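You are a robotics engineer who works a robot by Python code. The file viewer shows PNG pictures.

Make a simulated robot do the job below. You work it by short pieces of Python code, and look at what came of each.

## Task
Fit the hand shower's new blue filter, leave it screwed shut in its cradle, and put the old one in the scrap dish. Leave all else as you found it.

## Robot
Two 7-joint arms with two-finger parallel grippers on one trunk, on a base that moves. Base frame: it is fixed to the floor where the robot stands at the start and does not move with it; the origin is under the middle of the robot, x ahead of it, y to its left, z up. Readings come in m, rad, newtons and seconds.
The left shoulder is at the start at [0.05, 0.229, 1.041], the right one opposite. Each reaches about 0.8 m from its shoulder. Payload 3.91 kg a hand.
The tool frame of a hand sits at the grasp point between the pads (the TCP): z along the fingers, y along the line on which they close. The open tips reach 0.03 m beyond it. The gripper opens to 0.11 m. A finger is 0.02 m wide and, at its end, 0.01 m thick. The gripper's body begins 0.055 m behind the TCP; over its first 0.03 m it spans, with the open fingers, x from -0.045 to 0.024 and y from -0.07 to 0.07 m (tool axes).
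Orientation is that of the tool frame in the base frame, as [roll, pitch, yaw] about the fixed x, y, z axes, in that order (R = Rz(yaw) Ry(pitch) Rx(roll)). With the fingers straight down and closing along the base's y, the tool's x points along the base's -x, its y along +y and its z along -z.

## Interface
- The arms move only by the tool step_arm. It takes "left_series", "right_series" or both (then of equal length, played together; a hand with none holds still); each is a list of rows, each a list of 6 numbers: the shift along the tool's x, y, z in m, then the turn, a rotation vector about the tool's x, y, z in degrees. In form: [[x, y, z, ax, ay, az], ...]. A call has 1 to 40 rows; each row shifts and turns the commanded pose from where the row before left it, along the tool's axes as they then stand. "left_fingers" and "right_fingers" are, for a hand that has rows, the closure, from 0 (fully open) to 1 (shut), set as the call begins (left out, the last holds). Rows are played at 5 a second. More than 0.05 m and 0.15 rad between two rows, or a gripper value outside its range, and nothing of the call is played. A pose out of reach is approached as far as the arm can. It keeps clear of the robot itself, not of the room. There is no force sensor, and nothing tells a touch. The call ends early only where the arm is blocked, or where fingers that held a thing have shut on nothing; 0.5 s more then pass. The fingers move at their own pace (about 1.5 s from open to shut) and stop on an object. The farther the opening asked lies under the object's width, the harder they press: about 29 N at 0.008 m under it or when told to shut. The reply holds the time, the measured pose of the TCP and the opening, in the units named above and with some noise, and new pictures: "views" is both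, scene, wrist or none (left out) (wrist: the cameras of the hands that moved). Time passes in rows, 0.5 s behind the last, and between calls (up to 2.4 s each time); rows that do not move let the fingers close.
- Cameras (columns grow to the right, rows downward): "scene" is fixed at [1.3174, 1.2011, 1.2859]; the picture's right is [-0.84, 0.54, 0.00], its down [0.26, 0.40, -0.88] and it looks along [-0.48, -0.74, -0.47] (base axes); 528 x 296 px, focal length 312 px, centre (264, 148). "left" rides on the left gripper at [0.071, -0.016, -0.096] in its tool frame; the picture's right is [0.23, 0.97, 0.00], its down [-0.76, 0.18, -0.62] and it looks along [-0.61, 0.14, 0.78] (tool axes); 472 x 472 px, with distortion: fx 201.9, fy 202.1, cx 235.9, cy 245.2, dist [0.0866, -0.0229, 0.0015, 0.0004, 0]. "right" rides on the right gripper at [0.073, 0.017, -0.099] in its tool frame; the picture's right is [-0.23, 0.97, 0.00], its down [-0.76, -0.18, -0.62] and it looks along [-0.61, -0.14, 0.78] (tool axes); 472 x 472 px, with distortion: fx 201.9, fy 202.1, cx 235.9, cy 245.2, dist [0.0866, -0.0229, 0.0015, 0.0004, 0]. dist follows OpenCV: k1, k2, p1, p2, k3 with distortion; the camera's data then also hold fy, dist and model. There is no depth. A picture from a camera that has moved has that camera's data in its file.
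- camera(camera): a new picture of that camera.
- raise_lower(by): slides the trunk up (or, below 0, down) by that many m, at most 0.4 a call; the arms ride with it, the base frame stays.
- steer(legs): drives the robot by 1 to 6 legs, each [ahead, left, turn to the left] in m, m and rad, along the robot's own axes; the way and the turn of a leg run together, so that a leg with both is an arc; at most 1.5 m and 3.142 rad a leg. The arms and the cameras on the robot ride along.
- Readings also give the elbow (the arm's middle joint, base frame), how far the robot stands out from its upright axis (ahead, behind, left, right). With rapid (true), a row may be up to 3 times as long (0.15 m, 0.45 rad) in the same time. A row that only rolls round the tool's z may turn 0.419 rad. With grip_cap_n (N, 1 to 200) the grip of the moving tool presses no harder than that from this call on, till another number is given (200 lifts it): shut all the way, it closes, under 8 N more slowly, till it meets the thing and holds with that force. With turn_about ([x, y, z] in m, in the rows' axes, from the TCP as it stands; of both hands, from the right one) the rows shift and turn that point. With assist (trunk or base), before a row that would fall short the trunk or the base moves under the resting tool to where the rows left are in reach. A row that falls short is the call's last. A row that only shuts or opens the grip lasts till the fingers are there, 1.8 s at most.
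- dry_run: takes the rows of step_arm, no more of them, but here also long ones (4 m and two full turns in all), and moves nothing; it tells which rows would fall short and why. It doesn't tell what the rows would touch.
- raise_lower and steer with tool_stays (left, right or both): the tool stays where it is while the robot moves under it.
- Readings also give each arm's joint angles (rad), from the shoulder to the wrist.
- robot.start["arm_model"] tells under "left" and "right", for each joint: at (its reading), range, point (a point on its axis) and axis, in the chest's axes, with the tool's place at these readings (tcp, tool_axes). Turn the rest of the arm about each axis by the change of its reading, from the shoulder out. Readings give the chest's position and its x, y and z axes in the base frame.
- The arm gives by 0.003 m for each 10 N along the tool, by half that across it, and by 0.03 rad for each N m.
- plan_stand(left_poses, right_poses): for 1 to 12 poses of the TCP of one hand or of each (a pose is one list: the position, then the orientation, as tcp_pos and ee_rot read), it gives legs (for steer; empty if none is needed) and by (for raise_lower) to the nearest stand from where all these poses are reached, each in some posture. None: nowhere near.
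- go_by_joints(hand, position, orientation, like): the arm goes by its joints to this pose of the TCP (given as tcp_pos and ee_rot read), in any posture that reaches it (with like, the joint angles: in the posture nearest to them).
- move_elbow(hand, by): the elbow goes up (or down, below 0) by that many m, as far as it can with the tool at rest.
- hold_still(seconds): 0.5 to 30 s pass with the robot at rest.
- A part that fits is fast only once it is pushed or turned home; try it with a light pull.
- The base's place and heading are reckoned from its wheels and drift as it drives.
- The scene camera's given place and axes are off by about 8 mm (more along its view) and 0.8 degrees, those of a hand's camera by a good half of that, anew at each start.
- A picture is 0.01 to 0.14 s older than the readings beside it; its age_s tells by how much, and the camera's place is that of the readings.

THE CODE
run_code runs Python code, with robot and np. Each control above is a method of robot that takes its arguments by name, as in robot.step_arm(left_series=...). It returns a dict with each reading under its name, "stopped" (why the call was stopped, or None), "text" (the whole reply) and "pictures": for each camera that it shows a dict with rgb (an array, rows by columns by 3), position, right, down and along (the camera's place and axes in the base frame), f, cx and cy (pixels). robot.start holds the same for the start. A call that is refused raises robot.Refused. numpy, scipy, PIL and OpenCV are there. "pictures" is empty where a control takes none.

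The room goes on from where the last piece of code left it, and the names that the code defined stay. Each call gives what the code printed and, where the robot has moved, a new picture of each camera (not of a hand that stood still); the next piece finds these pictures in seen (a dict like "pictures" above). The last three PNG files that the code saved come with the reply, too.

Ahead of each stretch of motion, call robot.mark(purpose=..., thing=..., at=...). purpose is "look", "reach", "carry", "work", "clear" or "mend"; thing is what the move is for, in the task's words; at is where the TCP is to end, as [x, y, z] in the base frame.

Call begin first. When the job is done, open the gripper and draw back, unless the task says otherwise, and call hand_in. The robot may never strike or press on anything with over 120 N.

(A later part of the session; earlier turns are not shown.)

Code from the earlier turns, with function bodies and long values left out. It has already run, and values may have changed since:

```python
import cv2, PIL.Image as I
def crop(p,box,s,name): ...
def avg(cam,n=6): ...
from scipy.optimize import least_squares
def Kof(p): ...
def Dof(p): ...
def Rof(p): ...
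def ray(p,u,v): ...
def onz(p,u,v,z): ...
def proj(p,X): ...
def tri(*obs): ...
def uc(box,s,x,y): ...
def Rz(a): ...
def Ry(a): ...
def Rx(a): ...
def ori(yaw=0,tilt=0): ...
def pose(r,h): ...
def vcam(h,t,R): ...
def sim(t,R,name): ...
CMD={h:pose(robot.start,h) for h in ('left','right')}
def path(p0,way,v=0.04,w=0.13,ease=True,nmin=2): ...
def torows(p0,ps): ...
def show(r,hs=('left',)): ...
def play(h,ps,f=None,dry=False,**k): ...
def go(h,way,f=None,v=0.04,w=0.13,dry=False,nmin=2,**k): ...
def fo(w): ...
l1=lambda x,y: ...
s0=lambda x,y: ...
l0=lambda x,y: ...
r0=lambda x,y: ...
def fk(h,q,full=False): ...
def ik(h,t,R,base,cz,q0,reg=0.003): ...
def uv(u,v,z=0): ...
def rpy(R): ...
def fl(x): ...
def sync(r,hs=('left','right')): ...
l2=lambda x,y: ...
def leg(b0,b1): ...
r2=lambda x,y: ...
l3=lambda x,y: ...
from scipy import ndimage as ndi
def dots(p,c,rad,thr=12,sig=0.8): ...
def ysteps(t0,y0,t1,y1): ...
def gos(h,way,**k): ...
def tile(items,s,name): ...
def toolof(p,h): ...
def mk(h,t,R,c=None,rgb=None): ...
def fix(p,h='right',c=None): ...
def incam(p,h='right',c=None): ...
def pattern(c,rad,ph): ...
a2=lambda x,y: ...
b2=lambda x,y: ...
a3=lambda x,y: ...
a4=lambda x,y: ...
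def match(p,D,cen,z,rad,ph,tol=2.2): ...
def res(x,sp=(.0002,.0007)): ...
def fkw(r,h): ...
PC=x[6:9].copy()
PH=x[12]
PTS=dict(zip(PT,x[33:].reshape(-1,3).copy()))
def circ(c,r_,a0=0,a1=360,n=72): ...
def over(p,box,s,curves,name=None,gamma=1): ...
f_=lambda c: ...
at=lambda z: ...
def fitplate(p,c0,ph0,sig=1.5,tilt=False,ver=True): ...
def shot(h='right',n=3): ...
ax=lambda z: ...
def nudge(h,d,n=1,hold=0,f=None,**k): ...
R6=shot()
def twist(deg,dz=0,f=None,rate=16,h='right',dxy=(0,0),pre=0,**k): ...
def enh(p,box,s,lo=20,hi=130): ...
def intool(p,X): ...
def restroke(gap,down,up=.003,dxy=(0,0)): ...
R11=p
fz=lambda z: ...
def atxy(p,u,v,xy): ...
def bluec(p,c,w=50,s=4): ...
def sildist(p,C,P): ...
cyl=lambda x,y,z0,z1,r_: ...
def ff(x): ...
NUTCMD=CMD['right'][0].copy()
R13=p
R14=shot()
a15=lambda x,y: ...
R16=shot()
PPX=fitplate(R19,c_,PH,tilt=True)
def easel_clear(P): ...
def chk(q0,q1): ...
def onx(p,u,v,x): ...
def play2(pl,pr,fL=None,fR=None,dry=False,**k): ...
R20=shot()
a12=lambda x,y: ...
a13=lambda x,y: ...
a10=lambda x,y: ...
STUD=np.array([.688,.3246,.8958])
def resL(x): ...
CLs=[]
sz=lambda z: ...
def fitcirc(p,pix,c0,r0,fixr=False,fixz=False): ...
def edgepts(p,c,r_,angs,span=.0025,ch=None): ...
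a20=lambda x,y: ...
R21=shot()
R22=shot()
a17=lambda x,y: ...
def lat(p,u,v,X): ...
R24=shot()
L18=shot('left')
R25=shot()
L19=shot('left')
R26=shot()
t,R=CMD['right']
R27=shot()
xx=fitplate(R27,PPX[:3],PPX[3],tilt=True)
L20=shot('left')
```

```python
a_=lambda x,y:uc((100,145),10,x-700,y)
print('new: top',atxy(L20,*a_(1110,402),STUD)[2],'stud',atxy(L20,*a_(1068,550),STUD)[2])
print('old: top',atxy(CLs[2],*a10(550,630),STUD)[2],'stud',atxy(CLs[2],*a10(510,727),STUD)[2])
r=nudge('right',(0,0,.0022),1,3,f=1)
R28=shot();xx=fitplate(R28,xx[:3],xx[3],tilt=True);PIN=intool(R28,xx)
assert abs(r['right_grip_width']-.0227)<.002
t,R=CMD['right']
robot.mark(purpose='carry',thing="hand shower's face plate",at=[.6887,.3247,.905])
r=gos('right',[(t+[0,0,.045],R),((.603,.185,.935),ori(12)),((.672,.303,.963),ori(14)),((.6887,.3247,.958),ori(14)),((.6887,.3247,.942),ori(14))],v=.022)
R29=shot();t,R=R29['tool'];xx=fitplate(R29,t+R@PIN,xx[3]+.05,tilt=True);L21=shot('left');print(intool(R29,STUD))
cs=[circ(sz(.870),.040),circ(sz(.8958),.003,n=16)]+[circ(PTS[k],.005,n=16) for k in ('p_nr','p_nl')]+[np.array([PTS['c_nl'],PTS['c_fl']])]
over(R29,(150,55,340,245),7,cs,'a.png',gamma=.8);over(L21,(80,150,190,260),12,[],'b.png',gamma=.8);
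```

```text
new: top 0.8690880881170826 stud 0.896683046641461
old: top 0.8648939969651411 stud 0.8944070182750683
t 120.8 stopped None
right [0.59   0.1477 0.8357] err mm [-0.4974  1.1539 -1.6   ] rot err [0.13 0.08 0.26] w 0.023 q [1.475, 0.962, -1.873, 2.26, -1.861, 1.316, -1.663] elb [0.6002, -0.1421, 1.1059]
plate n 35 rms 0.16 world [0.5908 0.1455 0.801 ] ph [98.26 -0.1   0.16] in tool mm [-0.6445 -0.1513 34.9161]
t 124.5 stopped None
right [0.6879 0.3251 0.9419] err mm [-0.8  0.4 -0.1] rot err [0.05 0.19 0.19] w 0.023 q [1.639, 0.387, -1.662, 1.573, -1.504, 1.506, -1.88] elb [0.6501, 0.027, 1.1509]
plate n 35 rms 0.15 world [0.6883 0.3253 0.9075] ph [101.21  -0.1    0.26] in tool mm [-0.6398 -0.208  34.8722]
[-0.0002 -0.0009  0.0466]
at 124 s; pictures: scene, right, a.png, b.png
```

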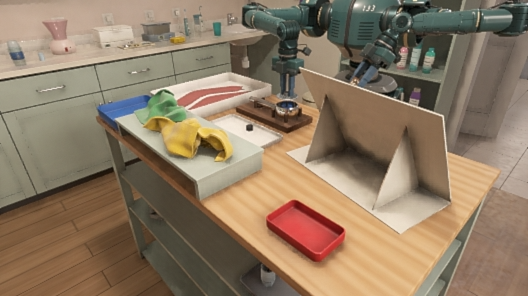

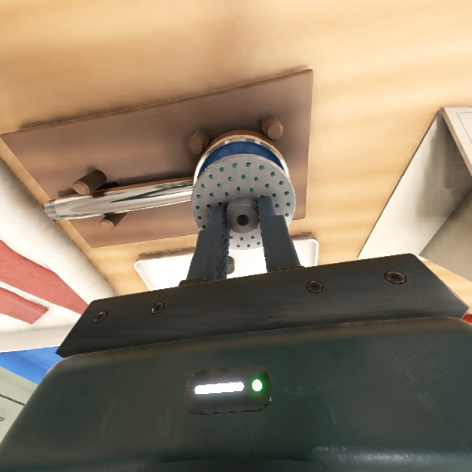

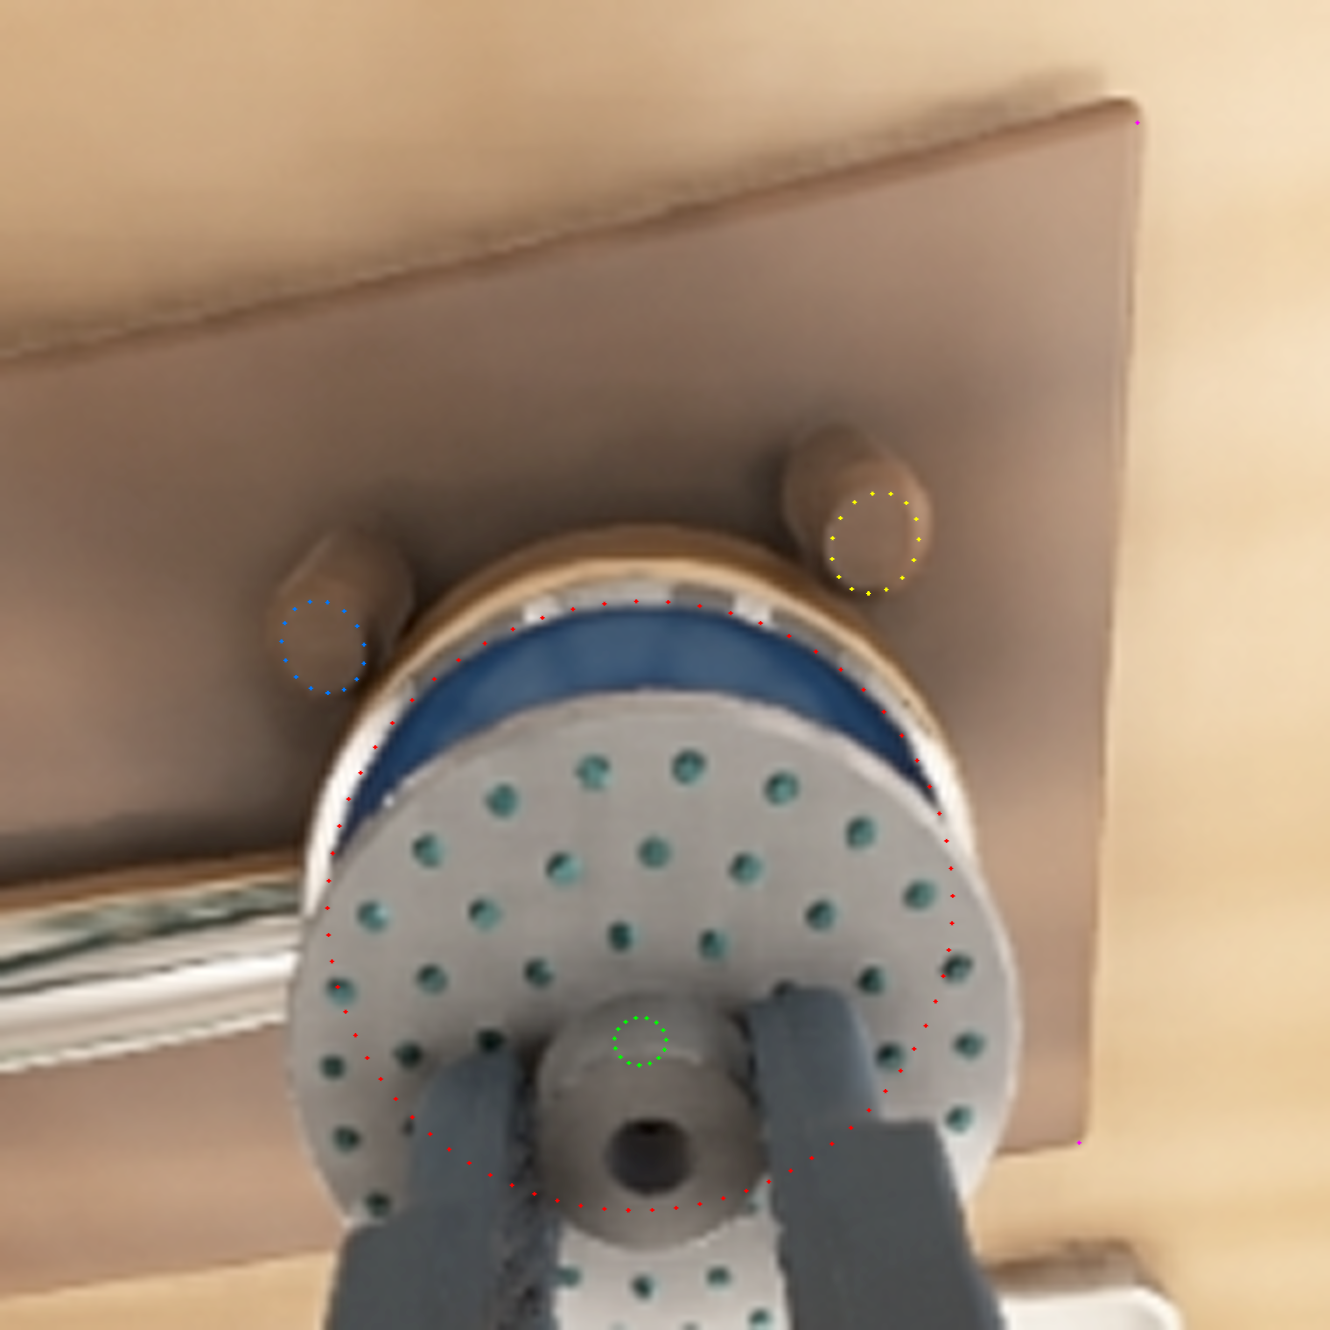

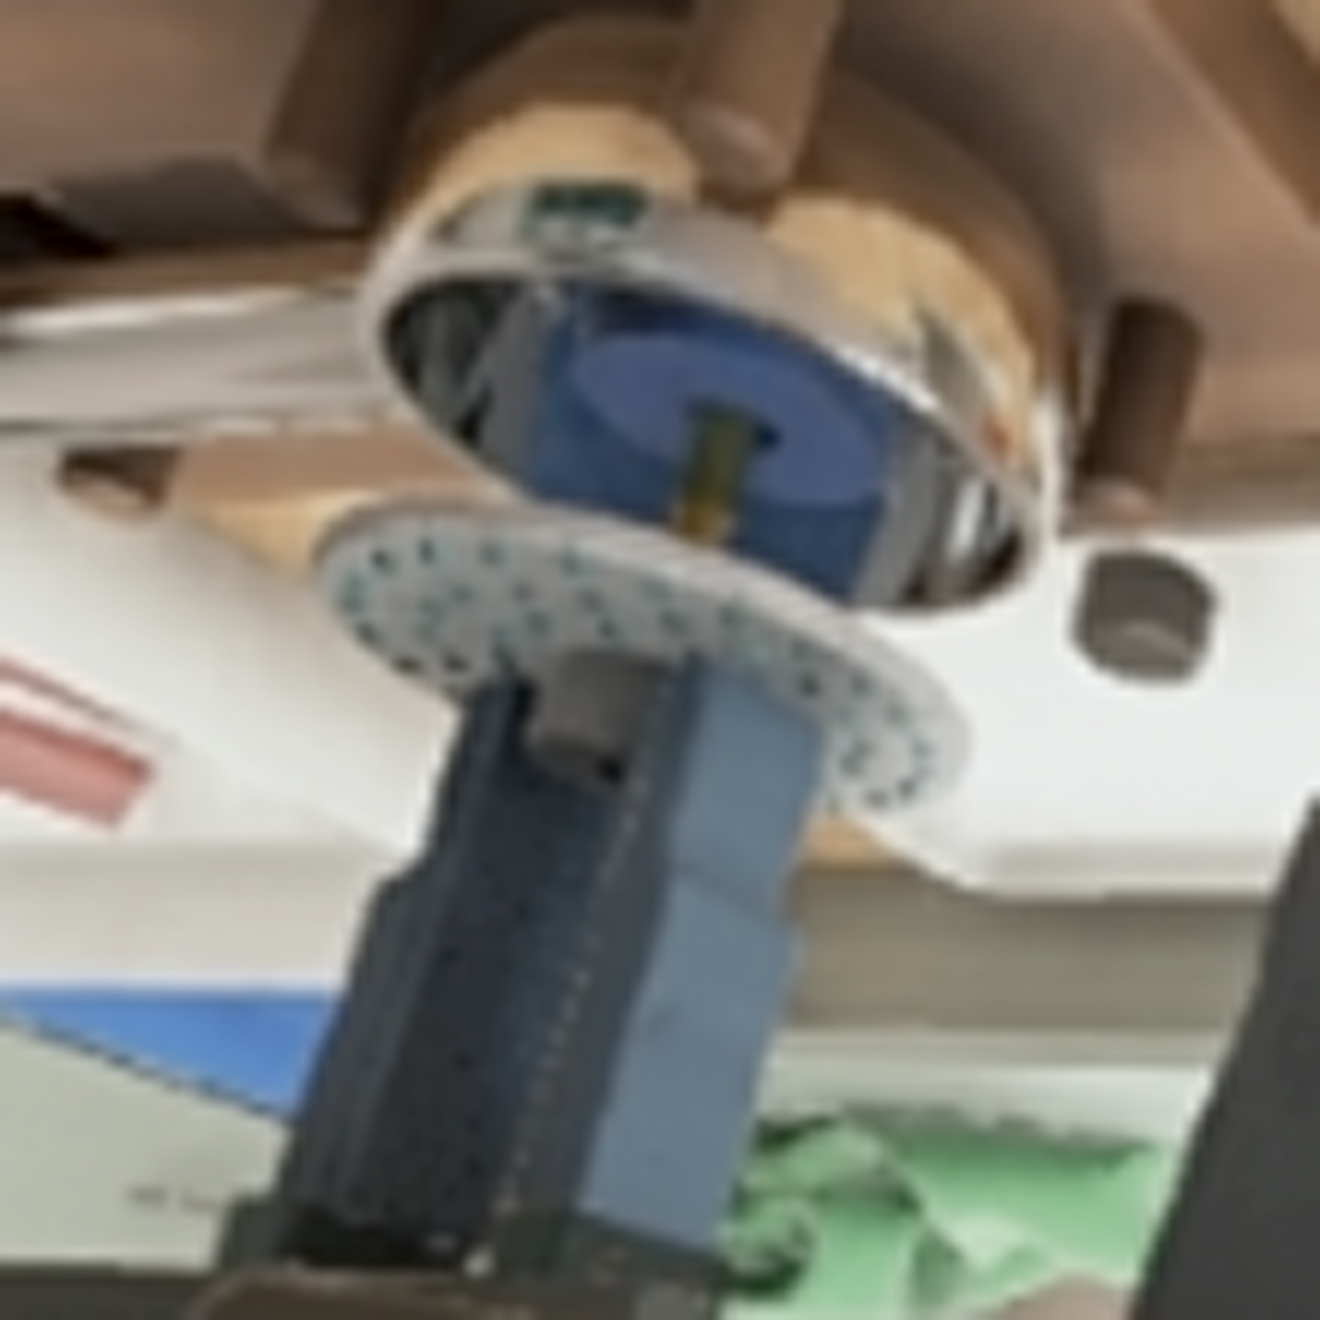

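```python
print([lat(L21,*a17(*q_),STUD) for q_ in ((313,565),(972,745),(703,525),(725,440))])
t,R=CMD['right'];t1=t+R@[.0001,-.0006,0]
robot.mark(purpose='work',thing="hand shower's face plate (fit on the stud)",at=fl([*t1[:2],.905]))
r=gos('right',[(np.r_[t1[:2],.938],R),(np.r_[t1[:2],.9045],R)],v=.005)
R30=shot();xx=fitplate(R30,PC,xx[3],tilt=True);L22=shot('left');print(CMD['right'][0])
I.fromarray(np.hstack([over(q_,(178,135,308,265),6,[],gamma=.8) for q_ in (R16 and incam(R16),incam(R30))])).save('a.png');over(L22,(80,140,190,250),10,[],'b.png',gamma=.8);
```

```text
[np.float64(-37.797919588591746), np.float64(39.42599339591643), np.float64(0.5158199522271312), np.float64(0.17833010888906875)]
t 126.8 stopped None
right [0.6895 0.3235 0.9056] err mm [ 0.7519 -0.5936  1.1   ] rot err [0.07 0.08 0.19] w 0.023 q [1.58, 0.384, -1.695, 1.564, -1.559, 1.449, -1.88] elb [0.6489, 0.0287, 1.1337]
plate n 35 rms 0.14 world [0.6893 0.3246 0.8705] ph [101.23  -0.22   0.2 ] in tool mm [-0.616  -0.1922 34.8304]
[0.6887 0.3241 0.9045]
at 127 s; pictures: scene, right, a.png, b.png
```

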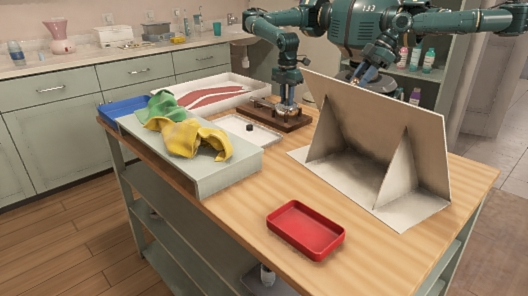

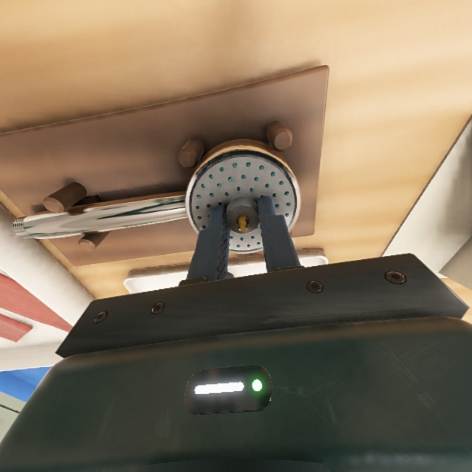

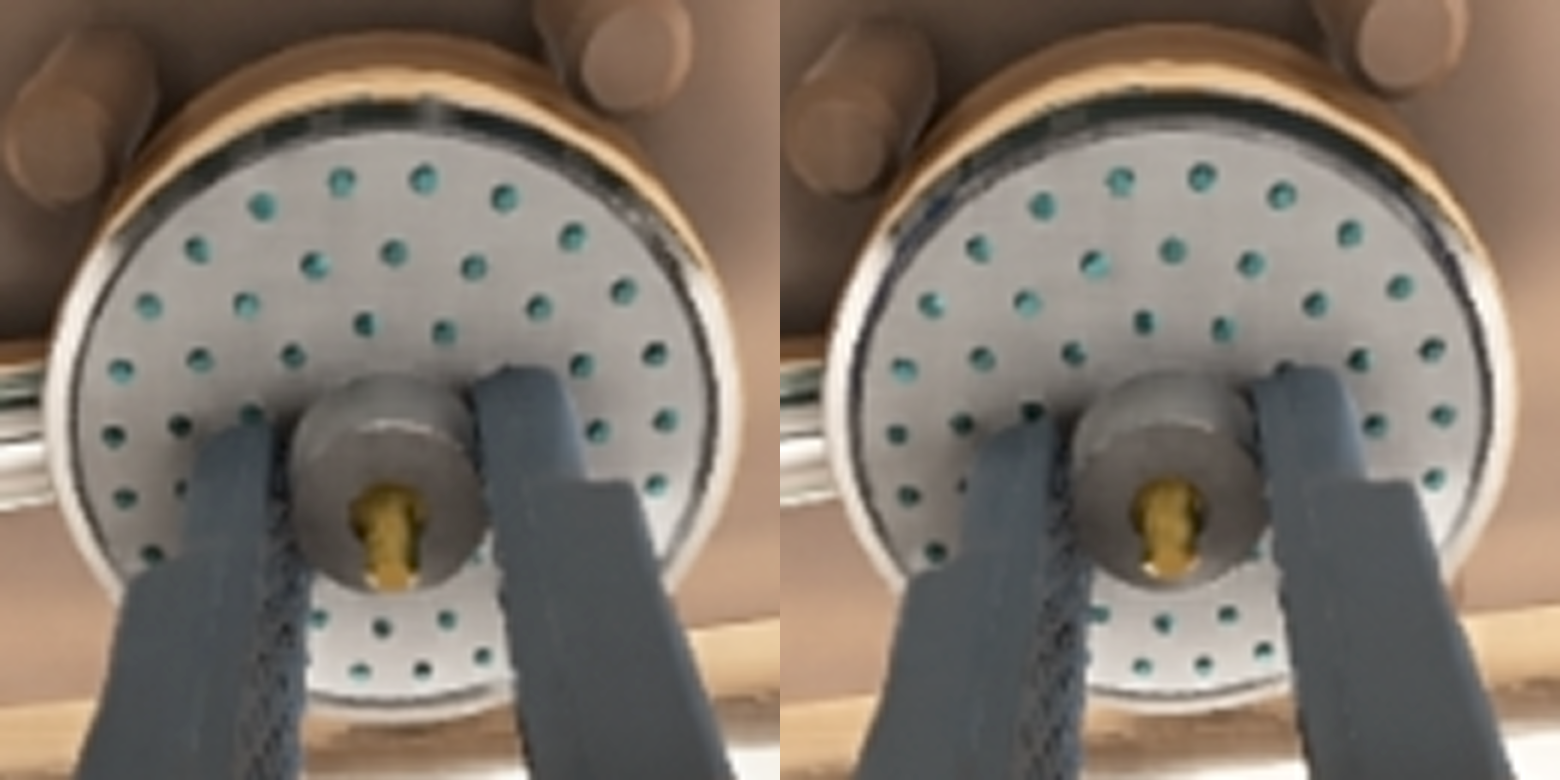

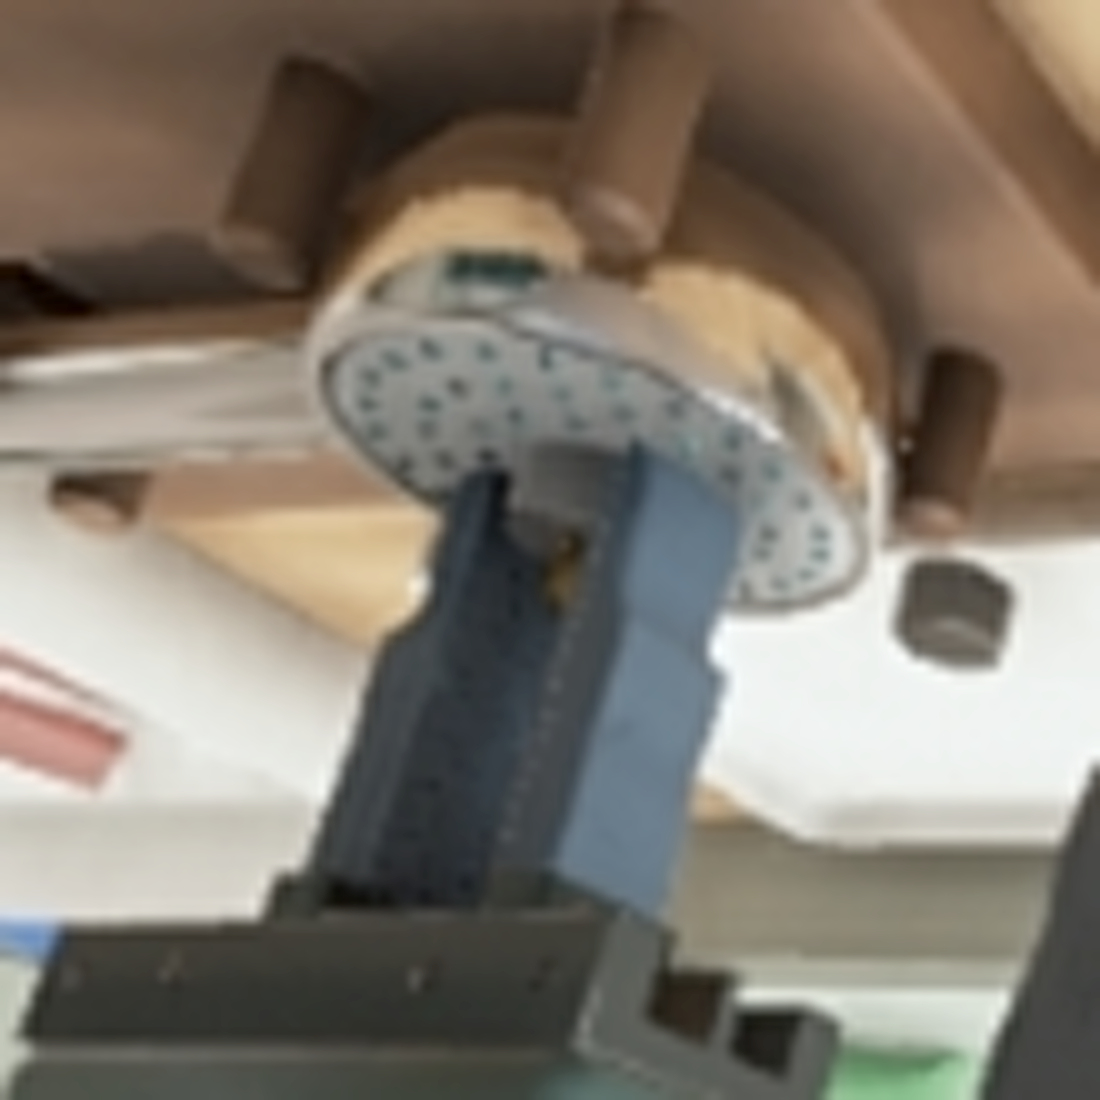

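```python
r=nudge('right',(0,0,.0016),1)
R31=shot();xx=fitplate(R31,PC,xx[3],tilt=True);x16=fitplate(R16,PC,PH)
def refc(c): return [circ(c[:3]+[0,0,.0251],.003,n=12),circ(c[:3]+[0,0,-.001],.0435),circ(c[:3]+[0,0,-.03],.0435,100,280,30)]
x30=fitplate(R30,PC,PH)
I.fromarray(np.hstack([over(q_,(208,130,278,265),7,refc(c),gamma=.8) for q_,c in ((R16,x16),(R30,x30),(R31,xx))])).save('a.png')
```

```text
t 127.2 stopped None
right [0.6894 0.3235 0.9056] err mm [ 0.6519 -0.5936  2.7   ] rot err [0.09 0.02 0.19] w 0.023 q [1.58, 0.384, -1.695, 1.566, -1.56, 1.447, -1.88] elb [0.6489, 0.0287, 1.1337]
plate n 35 rms 0.14 world [0.6892 0.3246 0.8704] ph [101.24  -0.11   0.08] in tool mm [-0.626  -0.1936 34.8341]
plate n 33 rms 0.11 world [0.6877 0.3244 0.8707] ph [101.75] in tool mm [-0.2604 -0.1744 33.229 ]
plate n 35 rms 0.15 world [0.6893 0.3246 0.8704] ph [101.27] in tool mm [-0.6649 -0.202  34.9041]
at 127 s; pictures: scene, a.png
```

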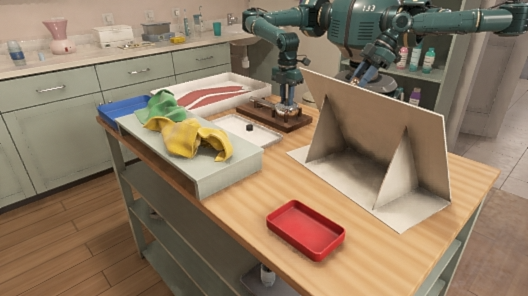

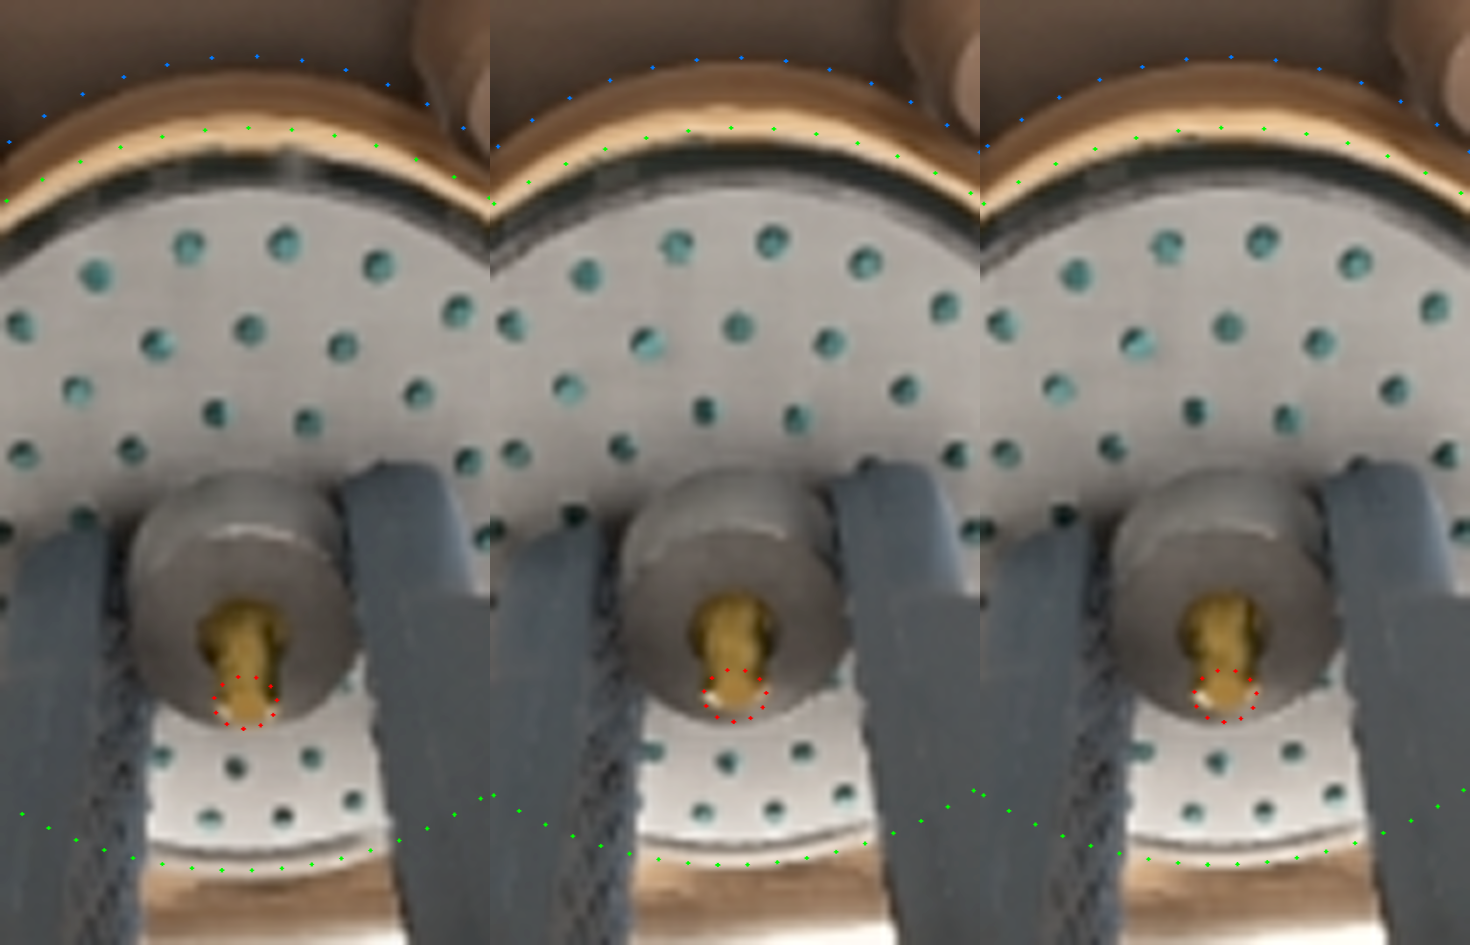

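```python
robot.mark(purpose='clear',thing="hand shower's face plate",at=fl(CMD['right'][0]+[0,0,.04]))
r=nudge('right',(0,0,-.0028),1,1,f=fo(.042))
R32=shot();x32=fitplate(R32,PC,PH,tilt=True)
t,R=CMD['right']
robot.mark(purpose='reach',thing="hand shower's nut",at=fl([*NUTCMD[:2],.834]))
r=gos('right',[(np.r_[t[:2],.94],R),((.71,.322,.948),R),((.805,.31,.928),ori(15)),((*NUTCMD[:2],.878),ori(15)),((*NUTCMD[:2],.8375),ori(15))],v=.022)
R33=shot();print(R33['tool'][0]);L23=shot('left')
I.fromarray(np.hstack([over(incam(q_),(205,175,285,255),9,[circ((0,0,.0148),.013),circ((0,0,.0328),.013)],gamma=.7) for q_ in (R13,R33)])).save('a.png');over(L23,(80,140,190,250),10,[],'b.png',gamma=.8);
```

```text
t 127.8 stopped None
right [0.6893 0.3234 0.9052] err mm [ 0.5519 -0.6936 -0.5   ] rot err [0.09 0.02 0.19] w 0.0417 q [1.58, 0.386, -1.695, 1.567, -1.562, 1.447, -1.878] elb [0.6537, 0.0268, 1.1321]
plate n 39 rms 0.15 world [0.6892 0.3247 0.8719] ph [101.23   0.19   0.08] in tool mm [-0.6081 -0.052  34.3608]
t 131.0 stopped None
right [0.8404 0.3092 0.8365] err mm [ 0.9  3.5 -1. ] rot err [-0.16  0.02  0.16] w 0.0418 q [1.429, 0.173, -1.688, 0.733, -1.562, 1.375, -2.512] elb [0.6403, 0.0919, 1.0882]
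[0.8391 0.3076 0.8368]
at 131 s; pictures: scene, right, a.png, b.png
```

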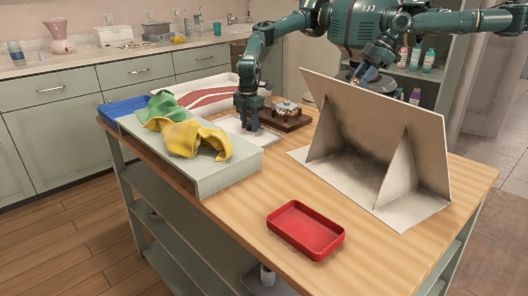

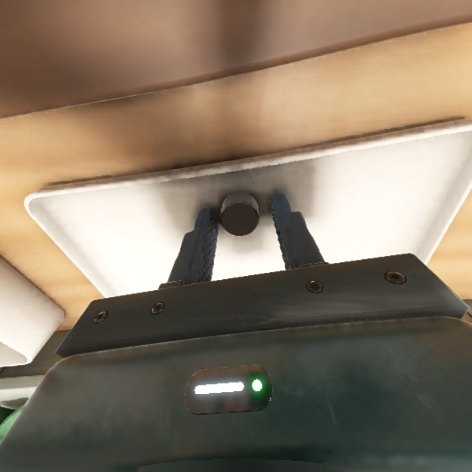

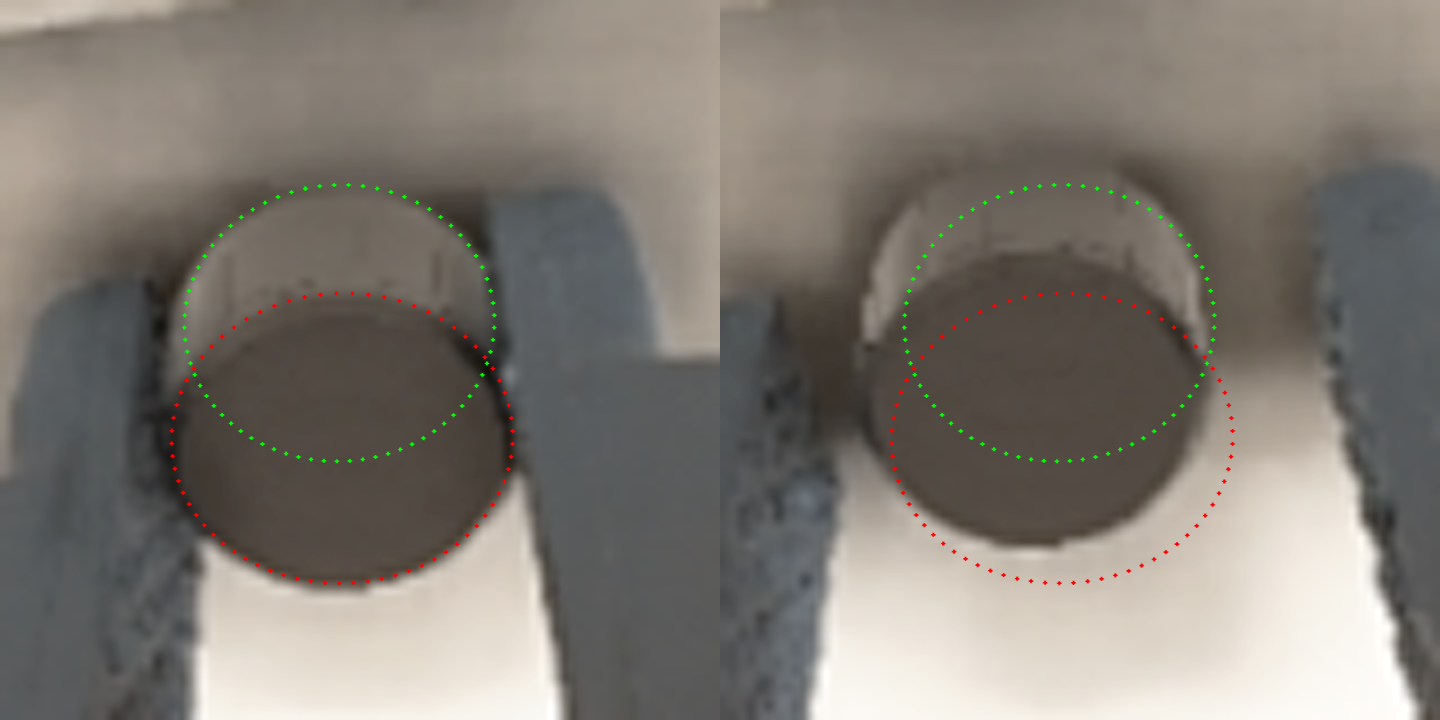

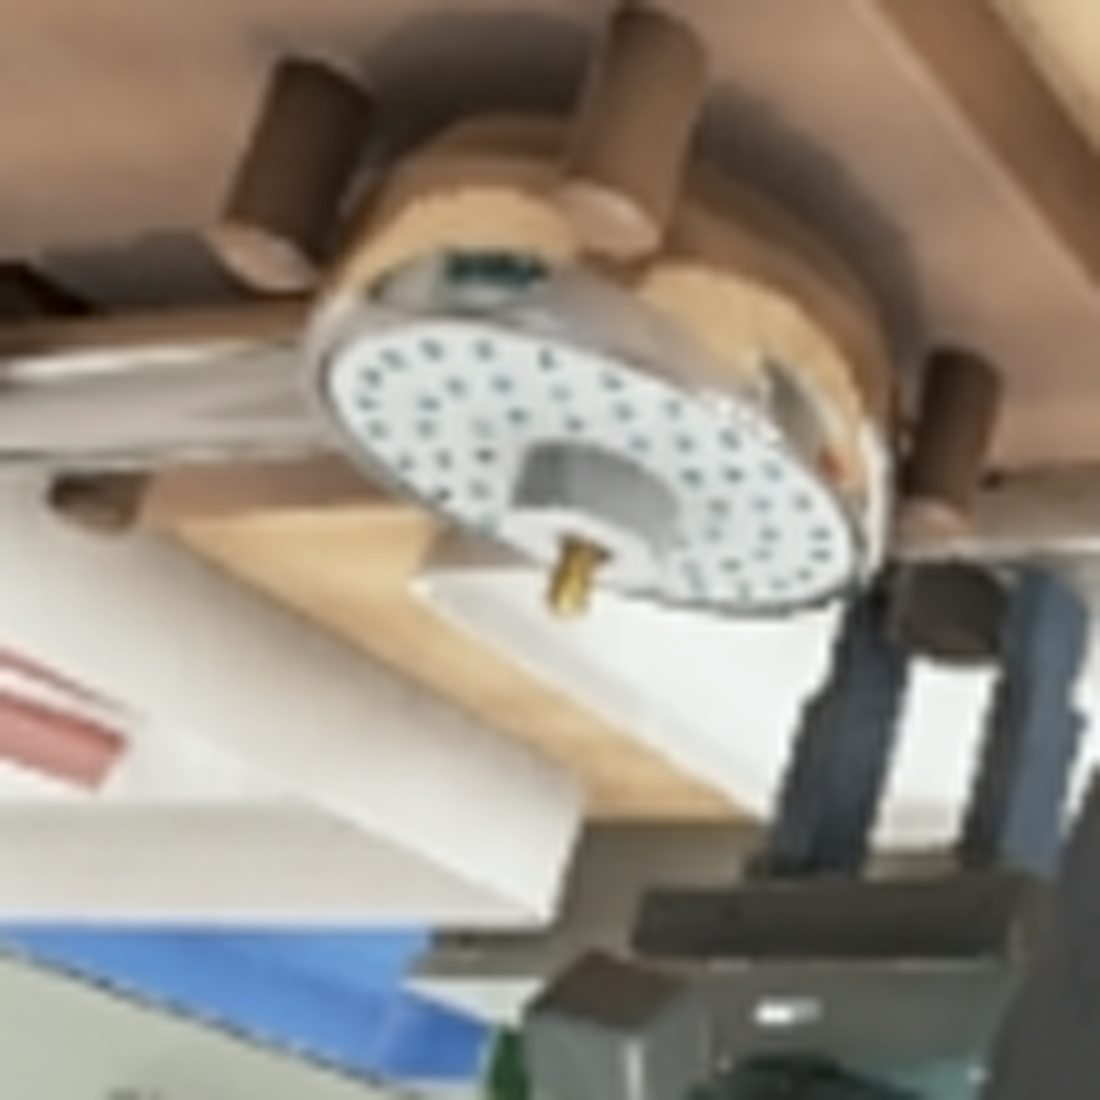

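```python
def nutxy(p,z,c0=(0,0)):
    pc=incam(p);c=np.r_[c0,z]
    for _ in range(2):
        E=edgepts(pc,c,.013,np.arange(125,262,6),span=.002);c=fitcirc(pc,E,c,.013,fixr=True,fixz=True)[0][:3]
    return c*1000
print('held',nutxy(R13,.0148),nutxy(R11,.0148),nutxy(R6,.0148))
for z in (.016,.018,.02): print(z,'R14',nutxy(R14,z,((.018-z)*.6,0)),'R33',nutxy(R33,z,((.02-z)*.6,-.002)))
# height of the nut's top from the side views
NT=tri((R33,*uc((205,175),9,314,408)),(R20,367,146.5),(R21,384,160),(R22,385.5,160));print(NT,intool(R33,NT[0]))
tile([(R20,(330,115,420,190)),(R22,(330,115,420,190))],8,'a.png')
def ecc(a,b,c,w=22):
    g=lambda p:cv2.cvtColor(p['rgb'],cv2.COLOR_RGB2GRAY).astype(np.float32)
    x0,y0=c[0]-w,c[1]-w;M=np.float32([[1,0,x0],[0,1,y0]])
    _,M=cv2.findTransformECC(g(a)[y0:y0+2*w,x0:x0+2*w],g(b),M,cv2.MOTION_TRANSLATION,(3,200,1e-6),None,3);return M[:,2]+w
```

```text
held [-0.7789 -0.296  14.8   ] [-0.9772 -0.0834 14.8   ] [-0.9673  0.1857 14.8   ]
0.016 R14 [ 0.724   0.0033 16.    ] R33 [ 3.1178 -1.578  16.    ]
0.018 R14 [-0.7706 -0.3347 18.    ] R33 [ 1.6841 -1.906  18.    ]
0.02 R14 [-2.2519 -0.6218 20.    ] R33 [ 0.2287 -2.2401 20.    ]
(array([0.8368, 0.3058, 0.8223]), array([0.0011, 0.0005, 0.0007, 0.0006])) [ 0.0027 -0.0011  0.0146]
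at 131 s; pictures: a.png
```

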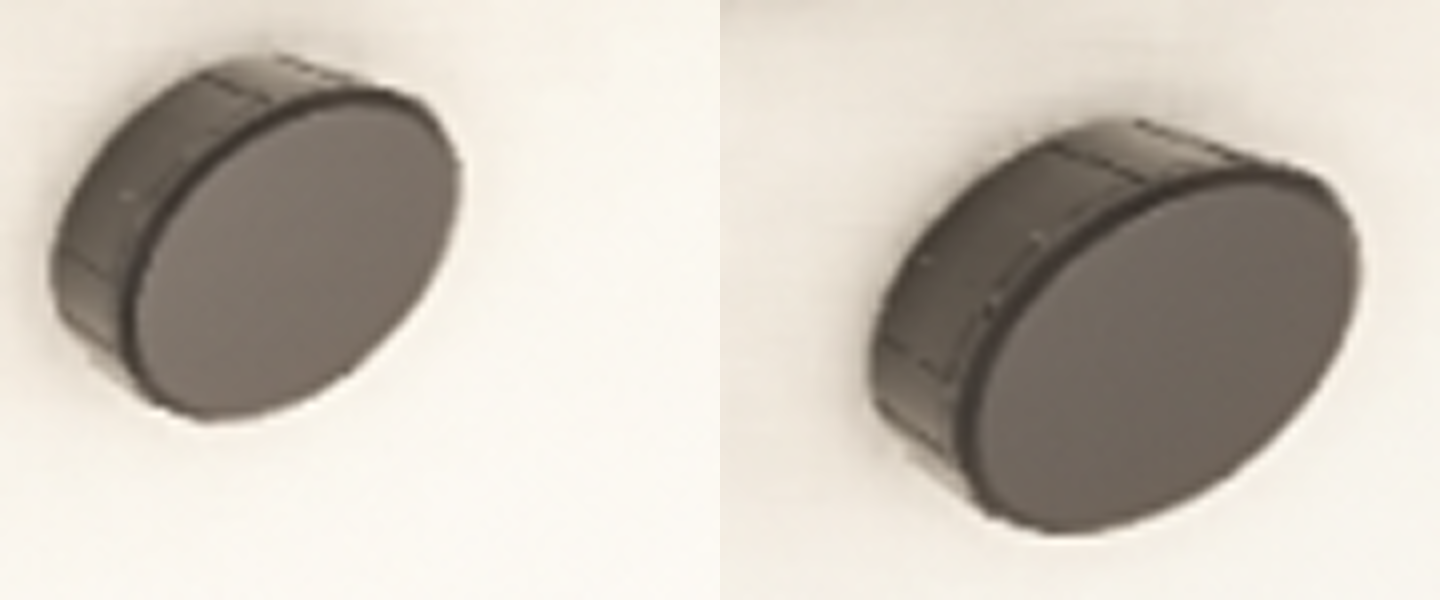

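```python
def darkc(p,c,w=45,s=4,thr=175):
    x0,y0=c[0]-w,c[1]-w;im=cv2.resize(p['rgb'][y0:y0+2*w,x0:x0+2*w].astype(np.float32).mean(2),None,fx=s,fy=s,interpolation=cv2.INTER_CUBIC)
    lab,n=ndi.label(im<thr);m=ndi.binary_fill_holes(lab==lab[w*s,w*s])
    C=max(cv2.findContours(m.astype(np.uint8),0,1)[0],key=len)[:,0][::4];return (C+.5)/s-.5+[x0,y0]
def nutm(x,y,z0,z1,r_=.013,ch=.0008): return np.r_[cyl(x,y,z0,z1,r_-ch),cyl(x,y,z0+ch*np.sign(z1-z0),z1-ch*np.sign(z1-z0),r_)]
for thr in (150,175):
  for v,c in ((R20,(362,145)),(R22,(380,156))):
    C=darkc(v,c,thr=thr);s=least_squares(lambda x:sildist(v,C,nutm(*x)),[.838,.306,.80,.819],x_scale=.001,loss='soft_l1');print(thr,s.x,np.std(s.fun))
# tool shift between the release and now, from the tray's corners
for c,z in (((30,197),.812),):
    print(ecc(R13,R14,c),ecc(R13,R33,c))
tile([(q_,(0,100,110,240)) for q_ in (R13,R14,R33)],4,'a.png');tile([(q_,(362,10,472,290)) for q_ in (R13,R14,R33)],4,'b.png')
for q_ in (R13,R14,R33):print(q_['tool'][0])
```

```text
150 [0.8379 0.3068 0.8016 0.8203] 0.49106516612619017
150 [0.8369 0.304  0.8056 0.8234] 0.2731139718605418
175 [0.8367 0.3041 0.8072 0.8247] 0.18904661923479166
175 [0.8363 0.3025 0.8079 0.8255] 0.22471101114182387
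[ 30.0462 196.9783] [ 28.187 194.461]
[0.8379 0.3051 0.8358]
[0.838  0.3051 0.8359]
[0.8391 0.3076 0.8368]
at 131 s; pictures: a.png, b.png
```

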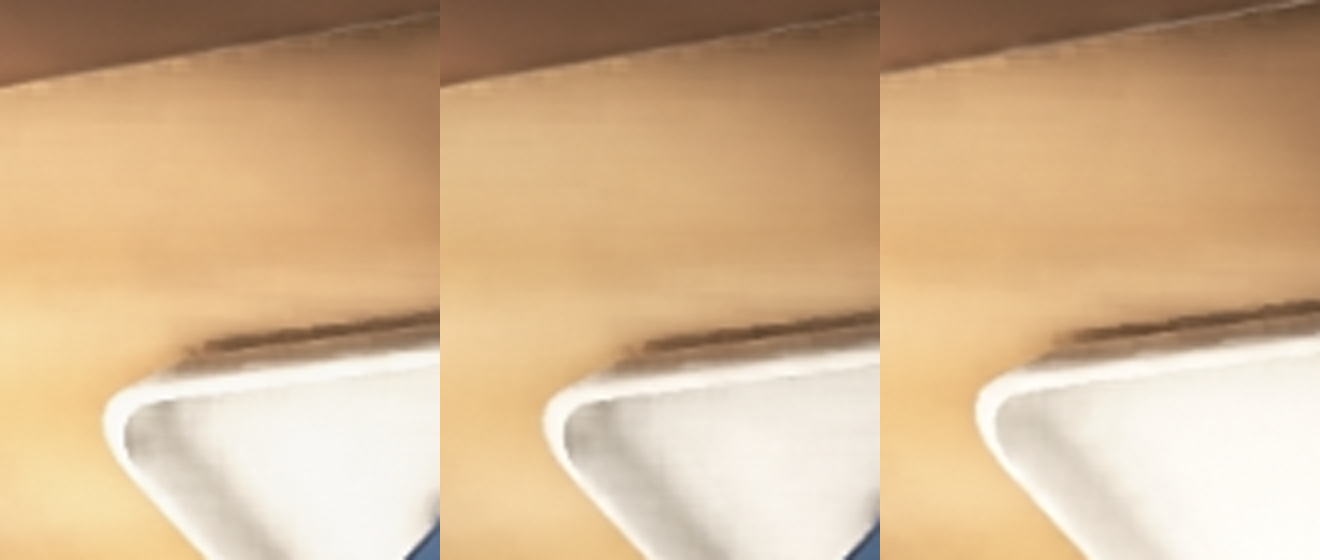

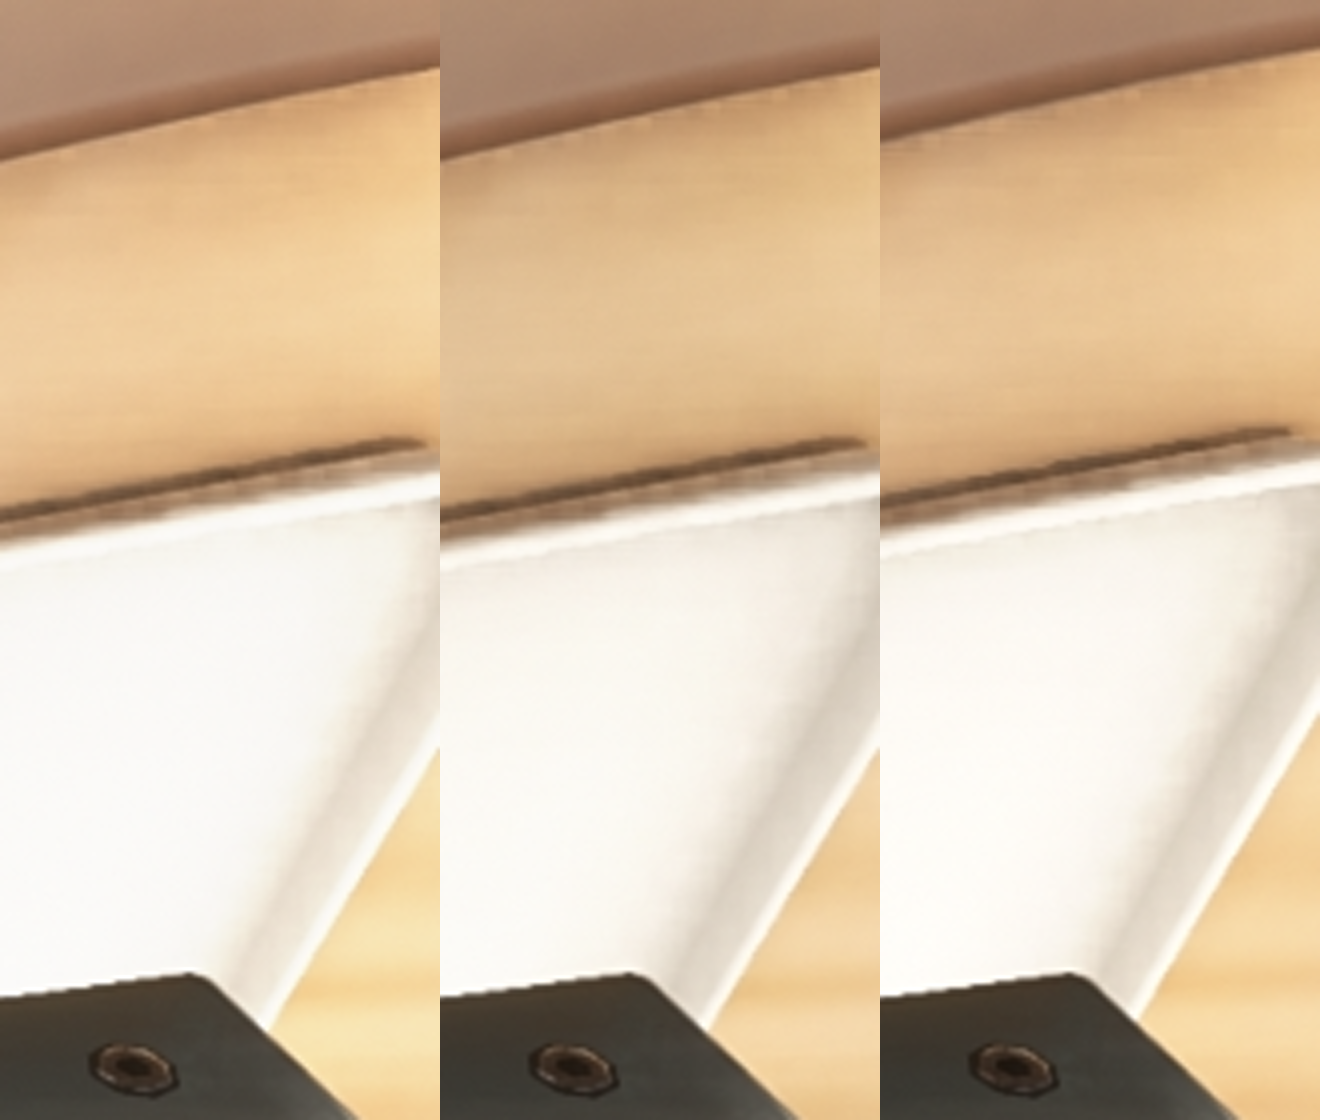

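```python
r=nudge('right',(.0019,-.0021,.0032),1,3,f=1)
R34=shot();print(R34['tool'][0],nutxy(R34,.0158),ecc(R13,R34,(30,197)))
I.fromarray(np.hstack([over(incam(q_),(205,175,285,255),9,[circ((0,0,.0148),.013),circ((0,0,.0328),.013)],gamma=.7) for q_ in (R13,R34)])).save('a.png')
```

```text
t 131.9 stopped None
right [0.8392 0.3059 0.8338] err mm [ 0.9917  2.7202 -0.5   ] rot err [-0.09 -0.02  0.16] w 0.0261 q [1.426, 0.19, -1.689, 0.757, -1.564, 1.368, -2.501] elb [0.6414, 0.0884, 1.0847]
[0.8385 0.3042 0.8352] [ 0.7404 -0.3343 15.8   ] [ 31.7652 198.0056]
at 132 s; pictures: scene, right, a.png
```

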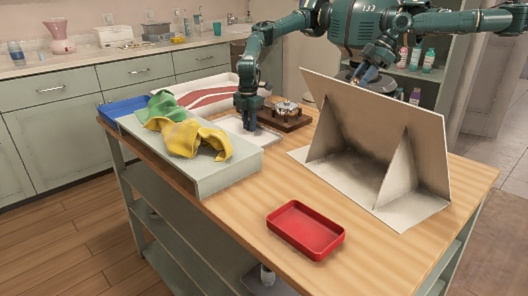

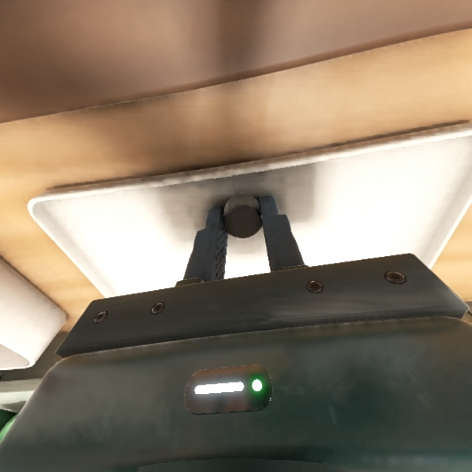

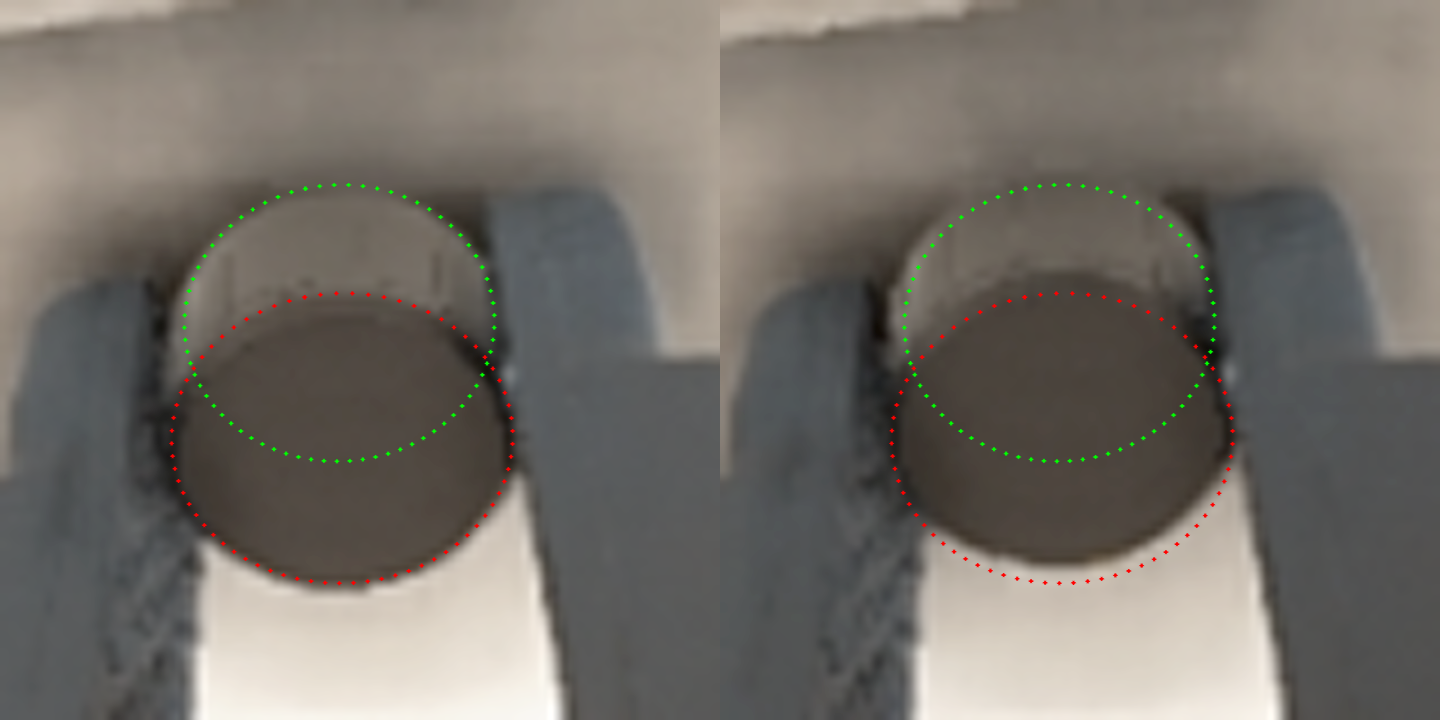

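```python
t,R=CMD['right']
robot.mark(purpose='carry',thing="hand shower's nut",at=[.6887,.3245,.922])
r=gos('right',[(t+[0,0,.045],R),((.80,.309,.93),ori(28)),((.712,.321,.957),ori(61)),((.6887,.3245,.952),ori(68)),((.6887,.3245,.937),ori(68))],v=.022)
R35=shot();xx=fitplate(R35,PC,PH,tilt=True);xx=fitplate(R35,PC,PH);L24=shot('left',6);print(nutxy(R35,.0173))
over(R35,(178,125,308,255),9,refc(xx),'a.png',gamma=.8);over(L24,(100,170,170,240),18,[],'b.png',gamma=.7);
```

```text
t 135.2 stopped None
right [0.6882 0.325  0.9365] err mm [-0.5  0.5 -0.5] rot err [0.01 0.03 0.1 ] w 0.0261 q [1.618, 0.387, -1.653, 1.574, -1.527, 1.506, -2.817] elb [0.6502, 0.03, 1.1448]
plate n 34 rms 0.19 world [0.6896 0.3253 0.871 ] ph [100.97  -0.36  -0.01] in tool mm [-0.3238 -0.5316 65.8785]
plate n 34 rms 0.19 world [0.6896 0.3253 0.871 ] ph [101.04] in tool mm [-0.3494 -0.5193 65.8745]
[-0.833  0.337 17.3  ]
at 135 s; pictures: scene, right, a.png, b.png
```

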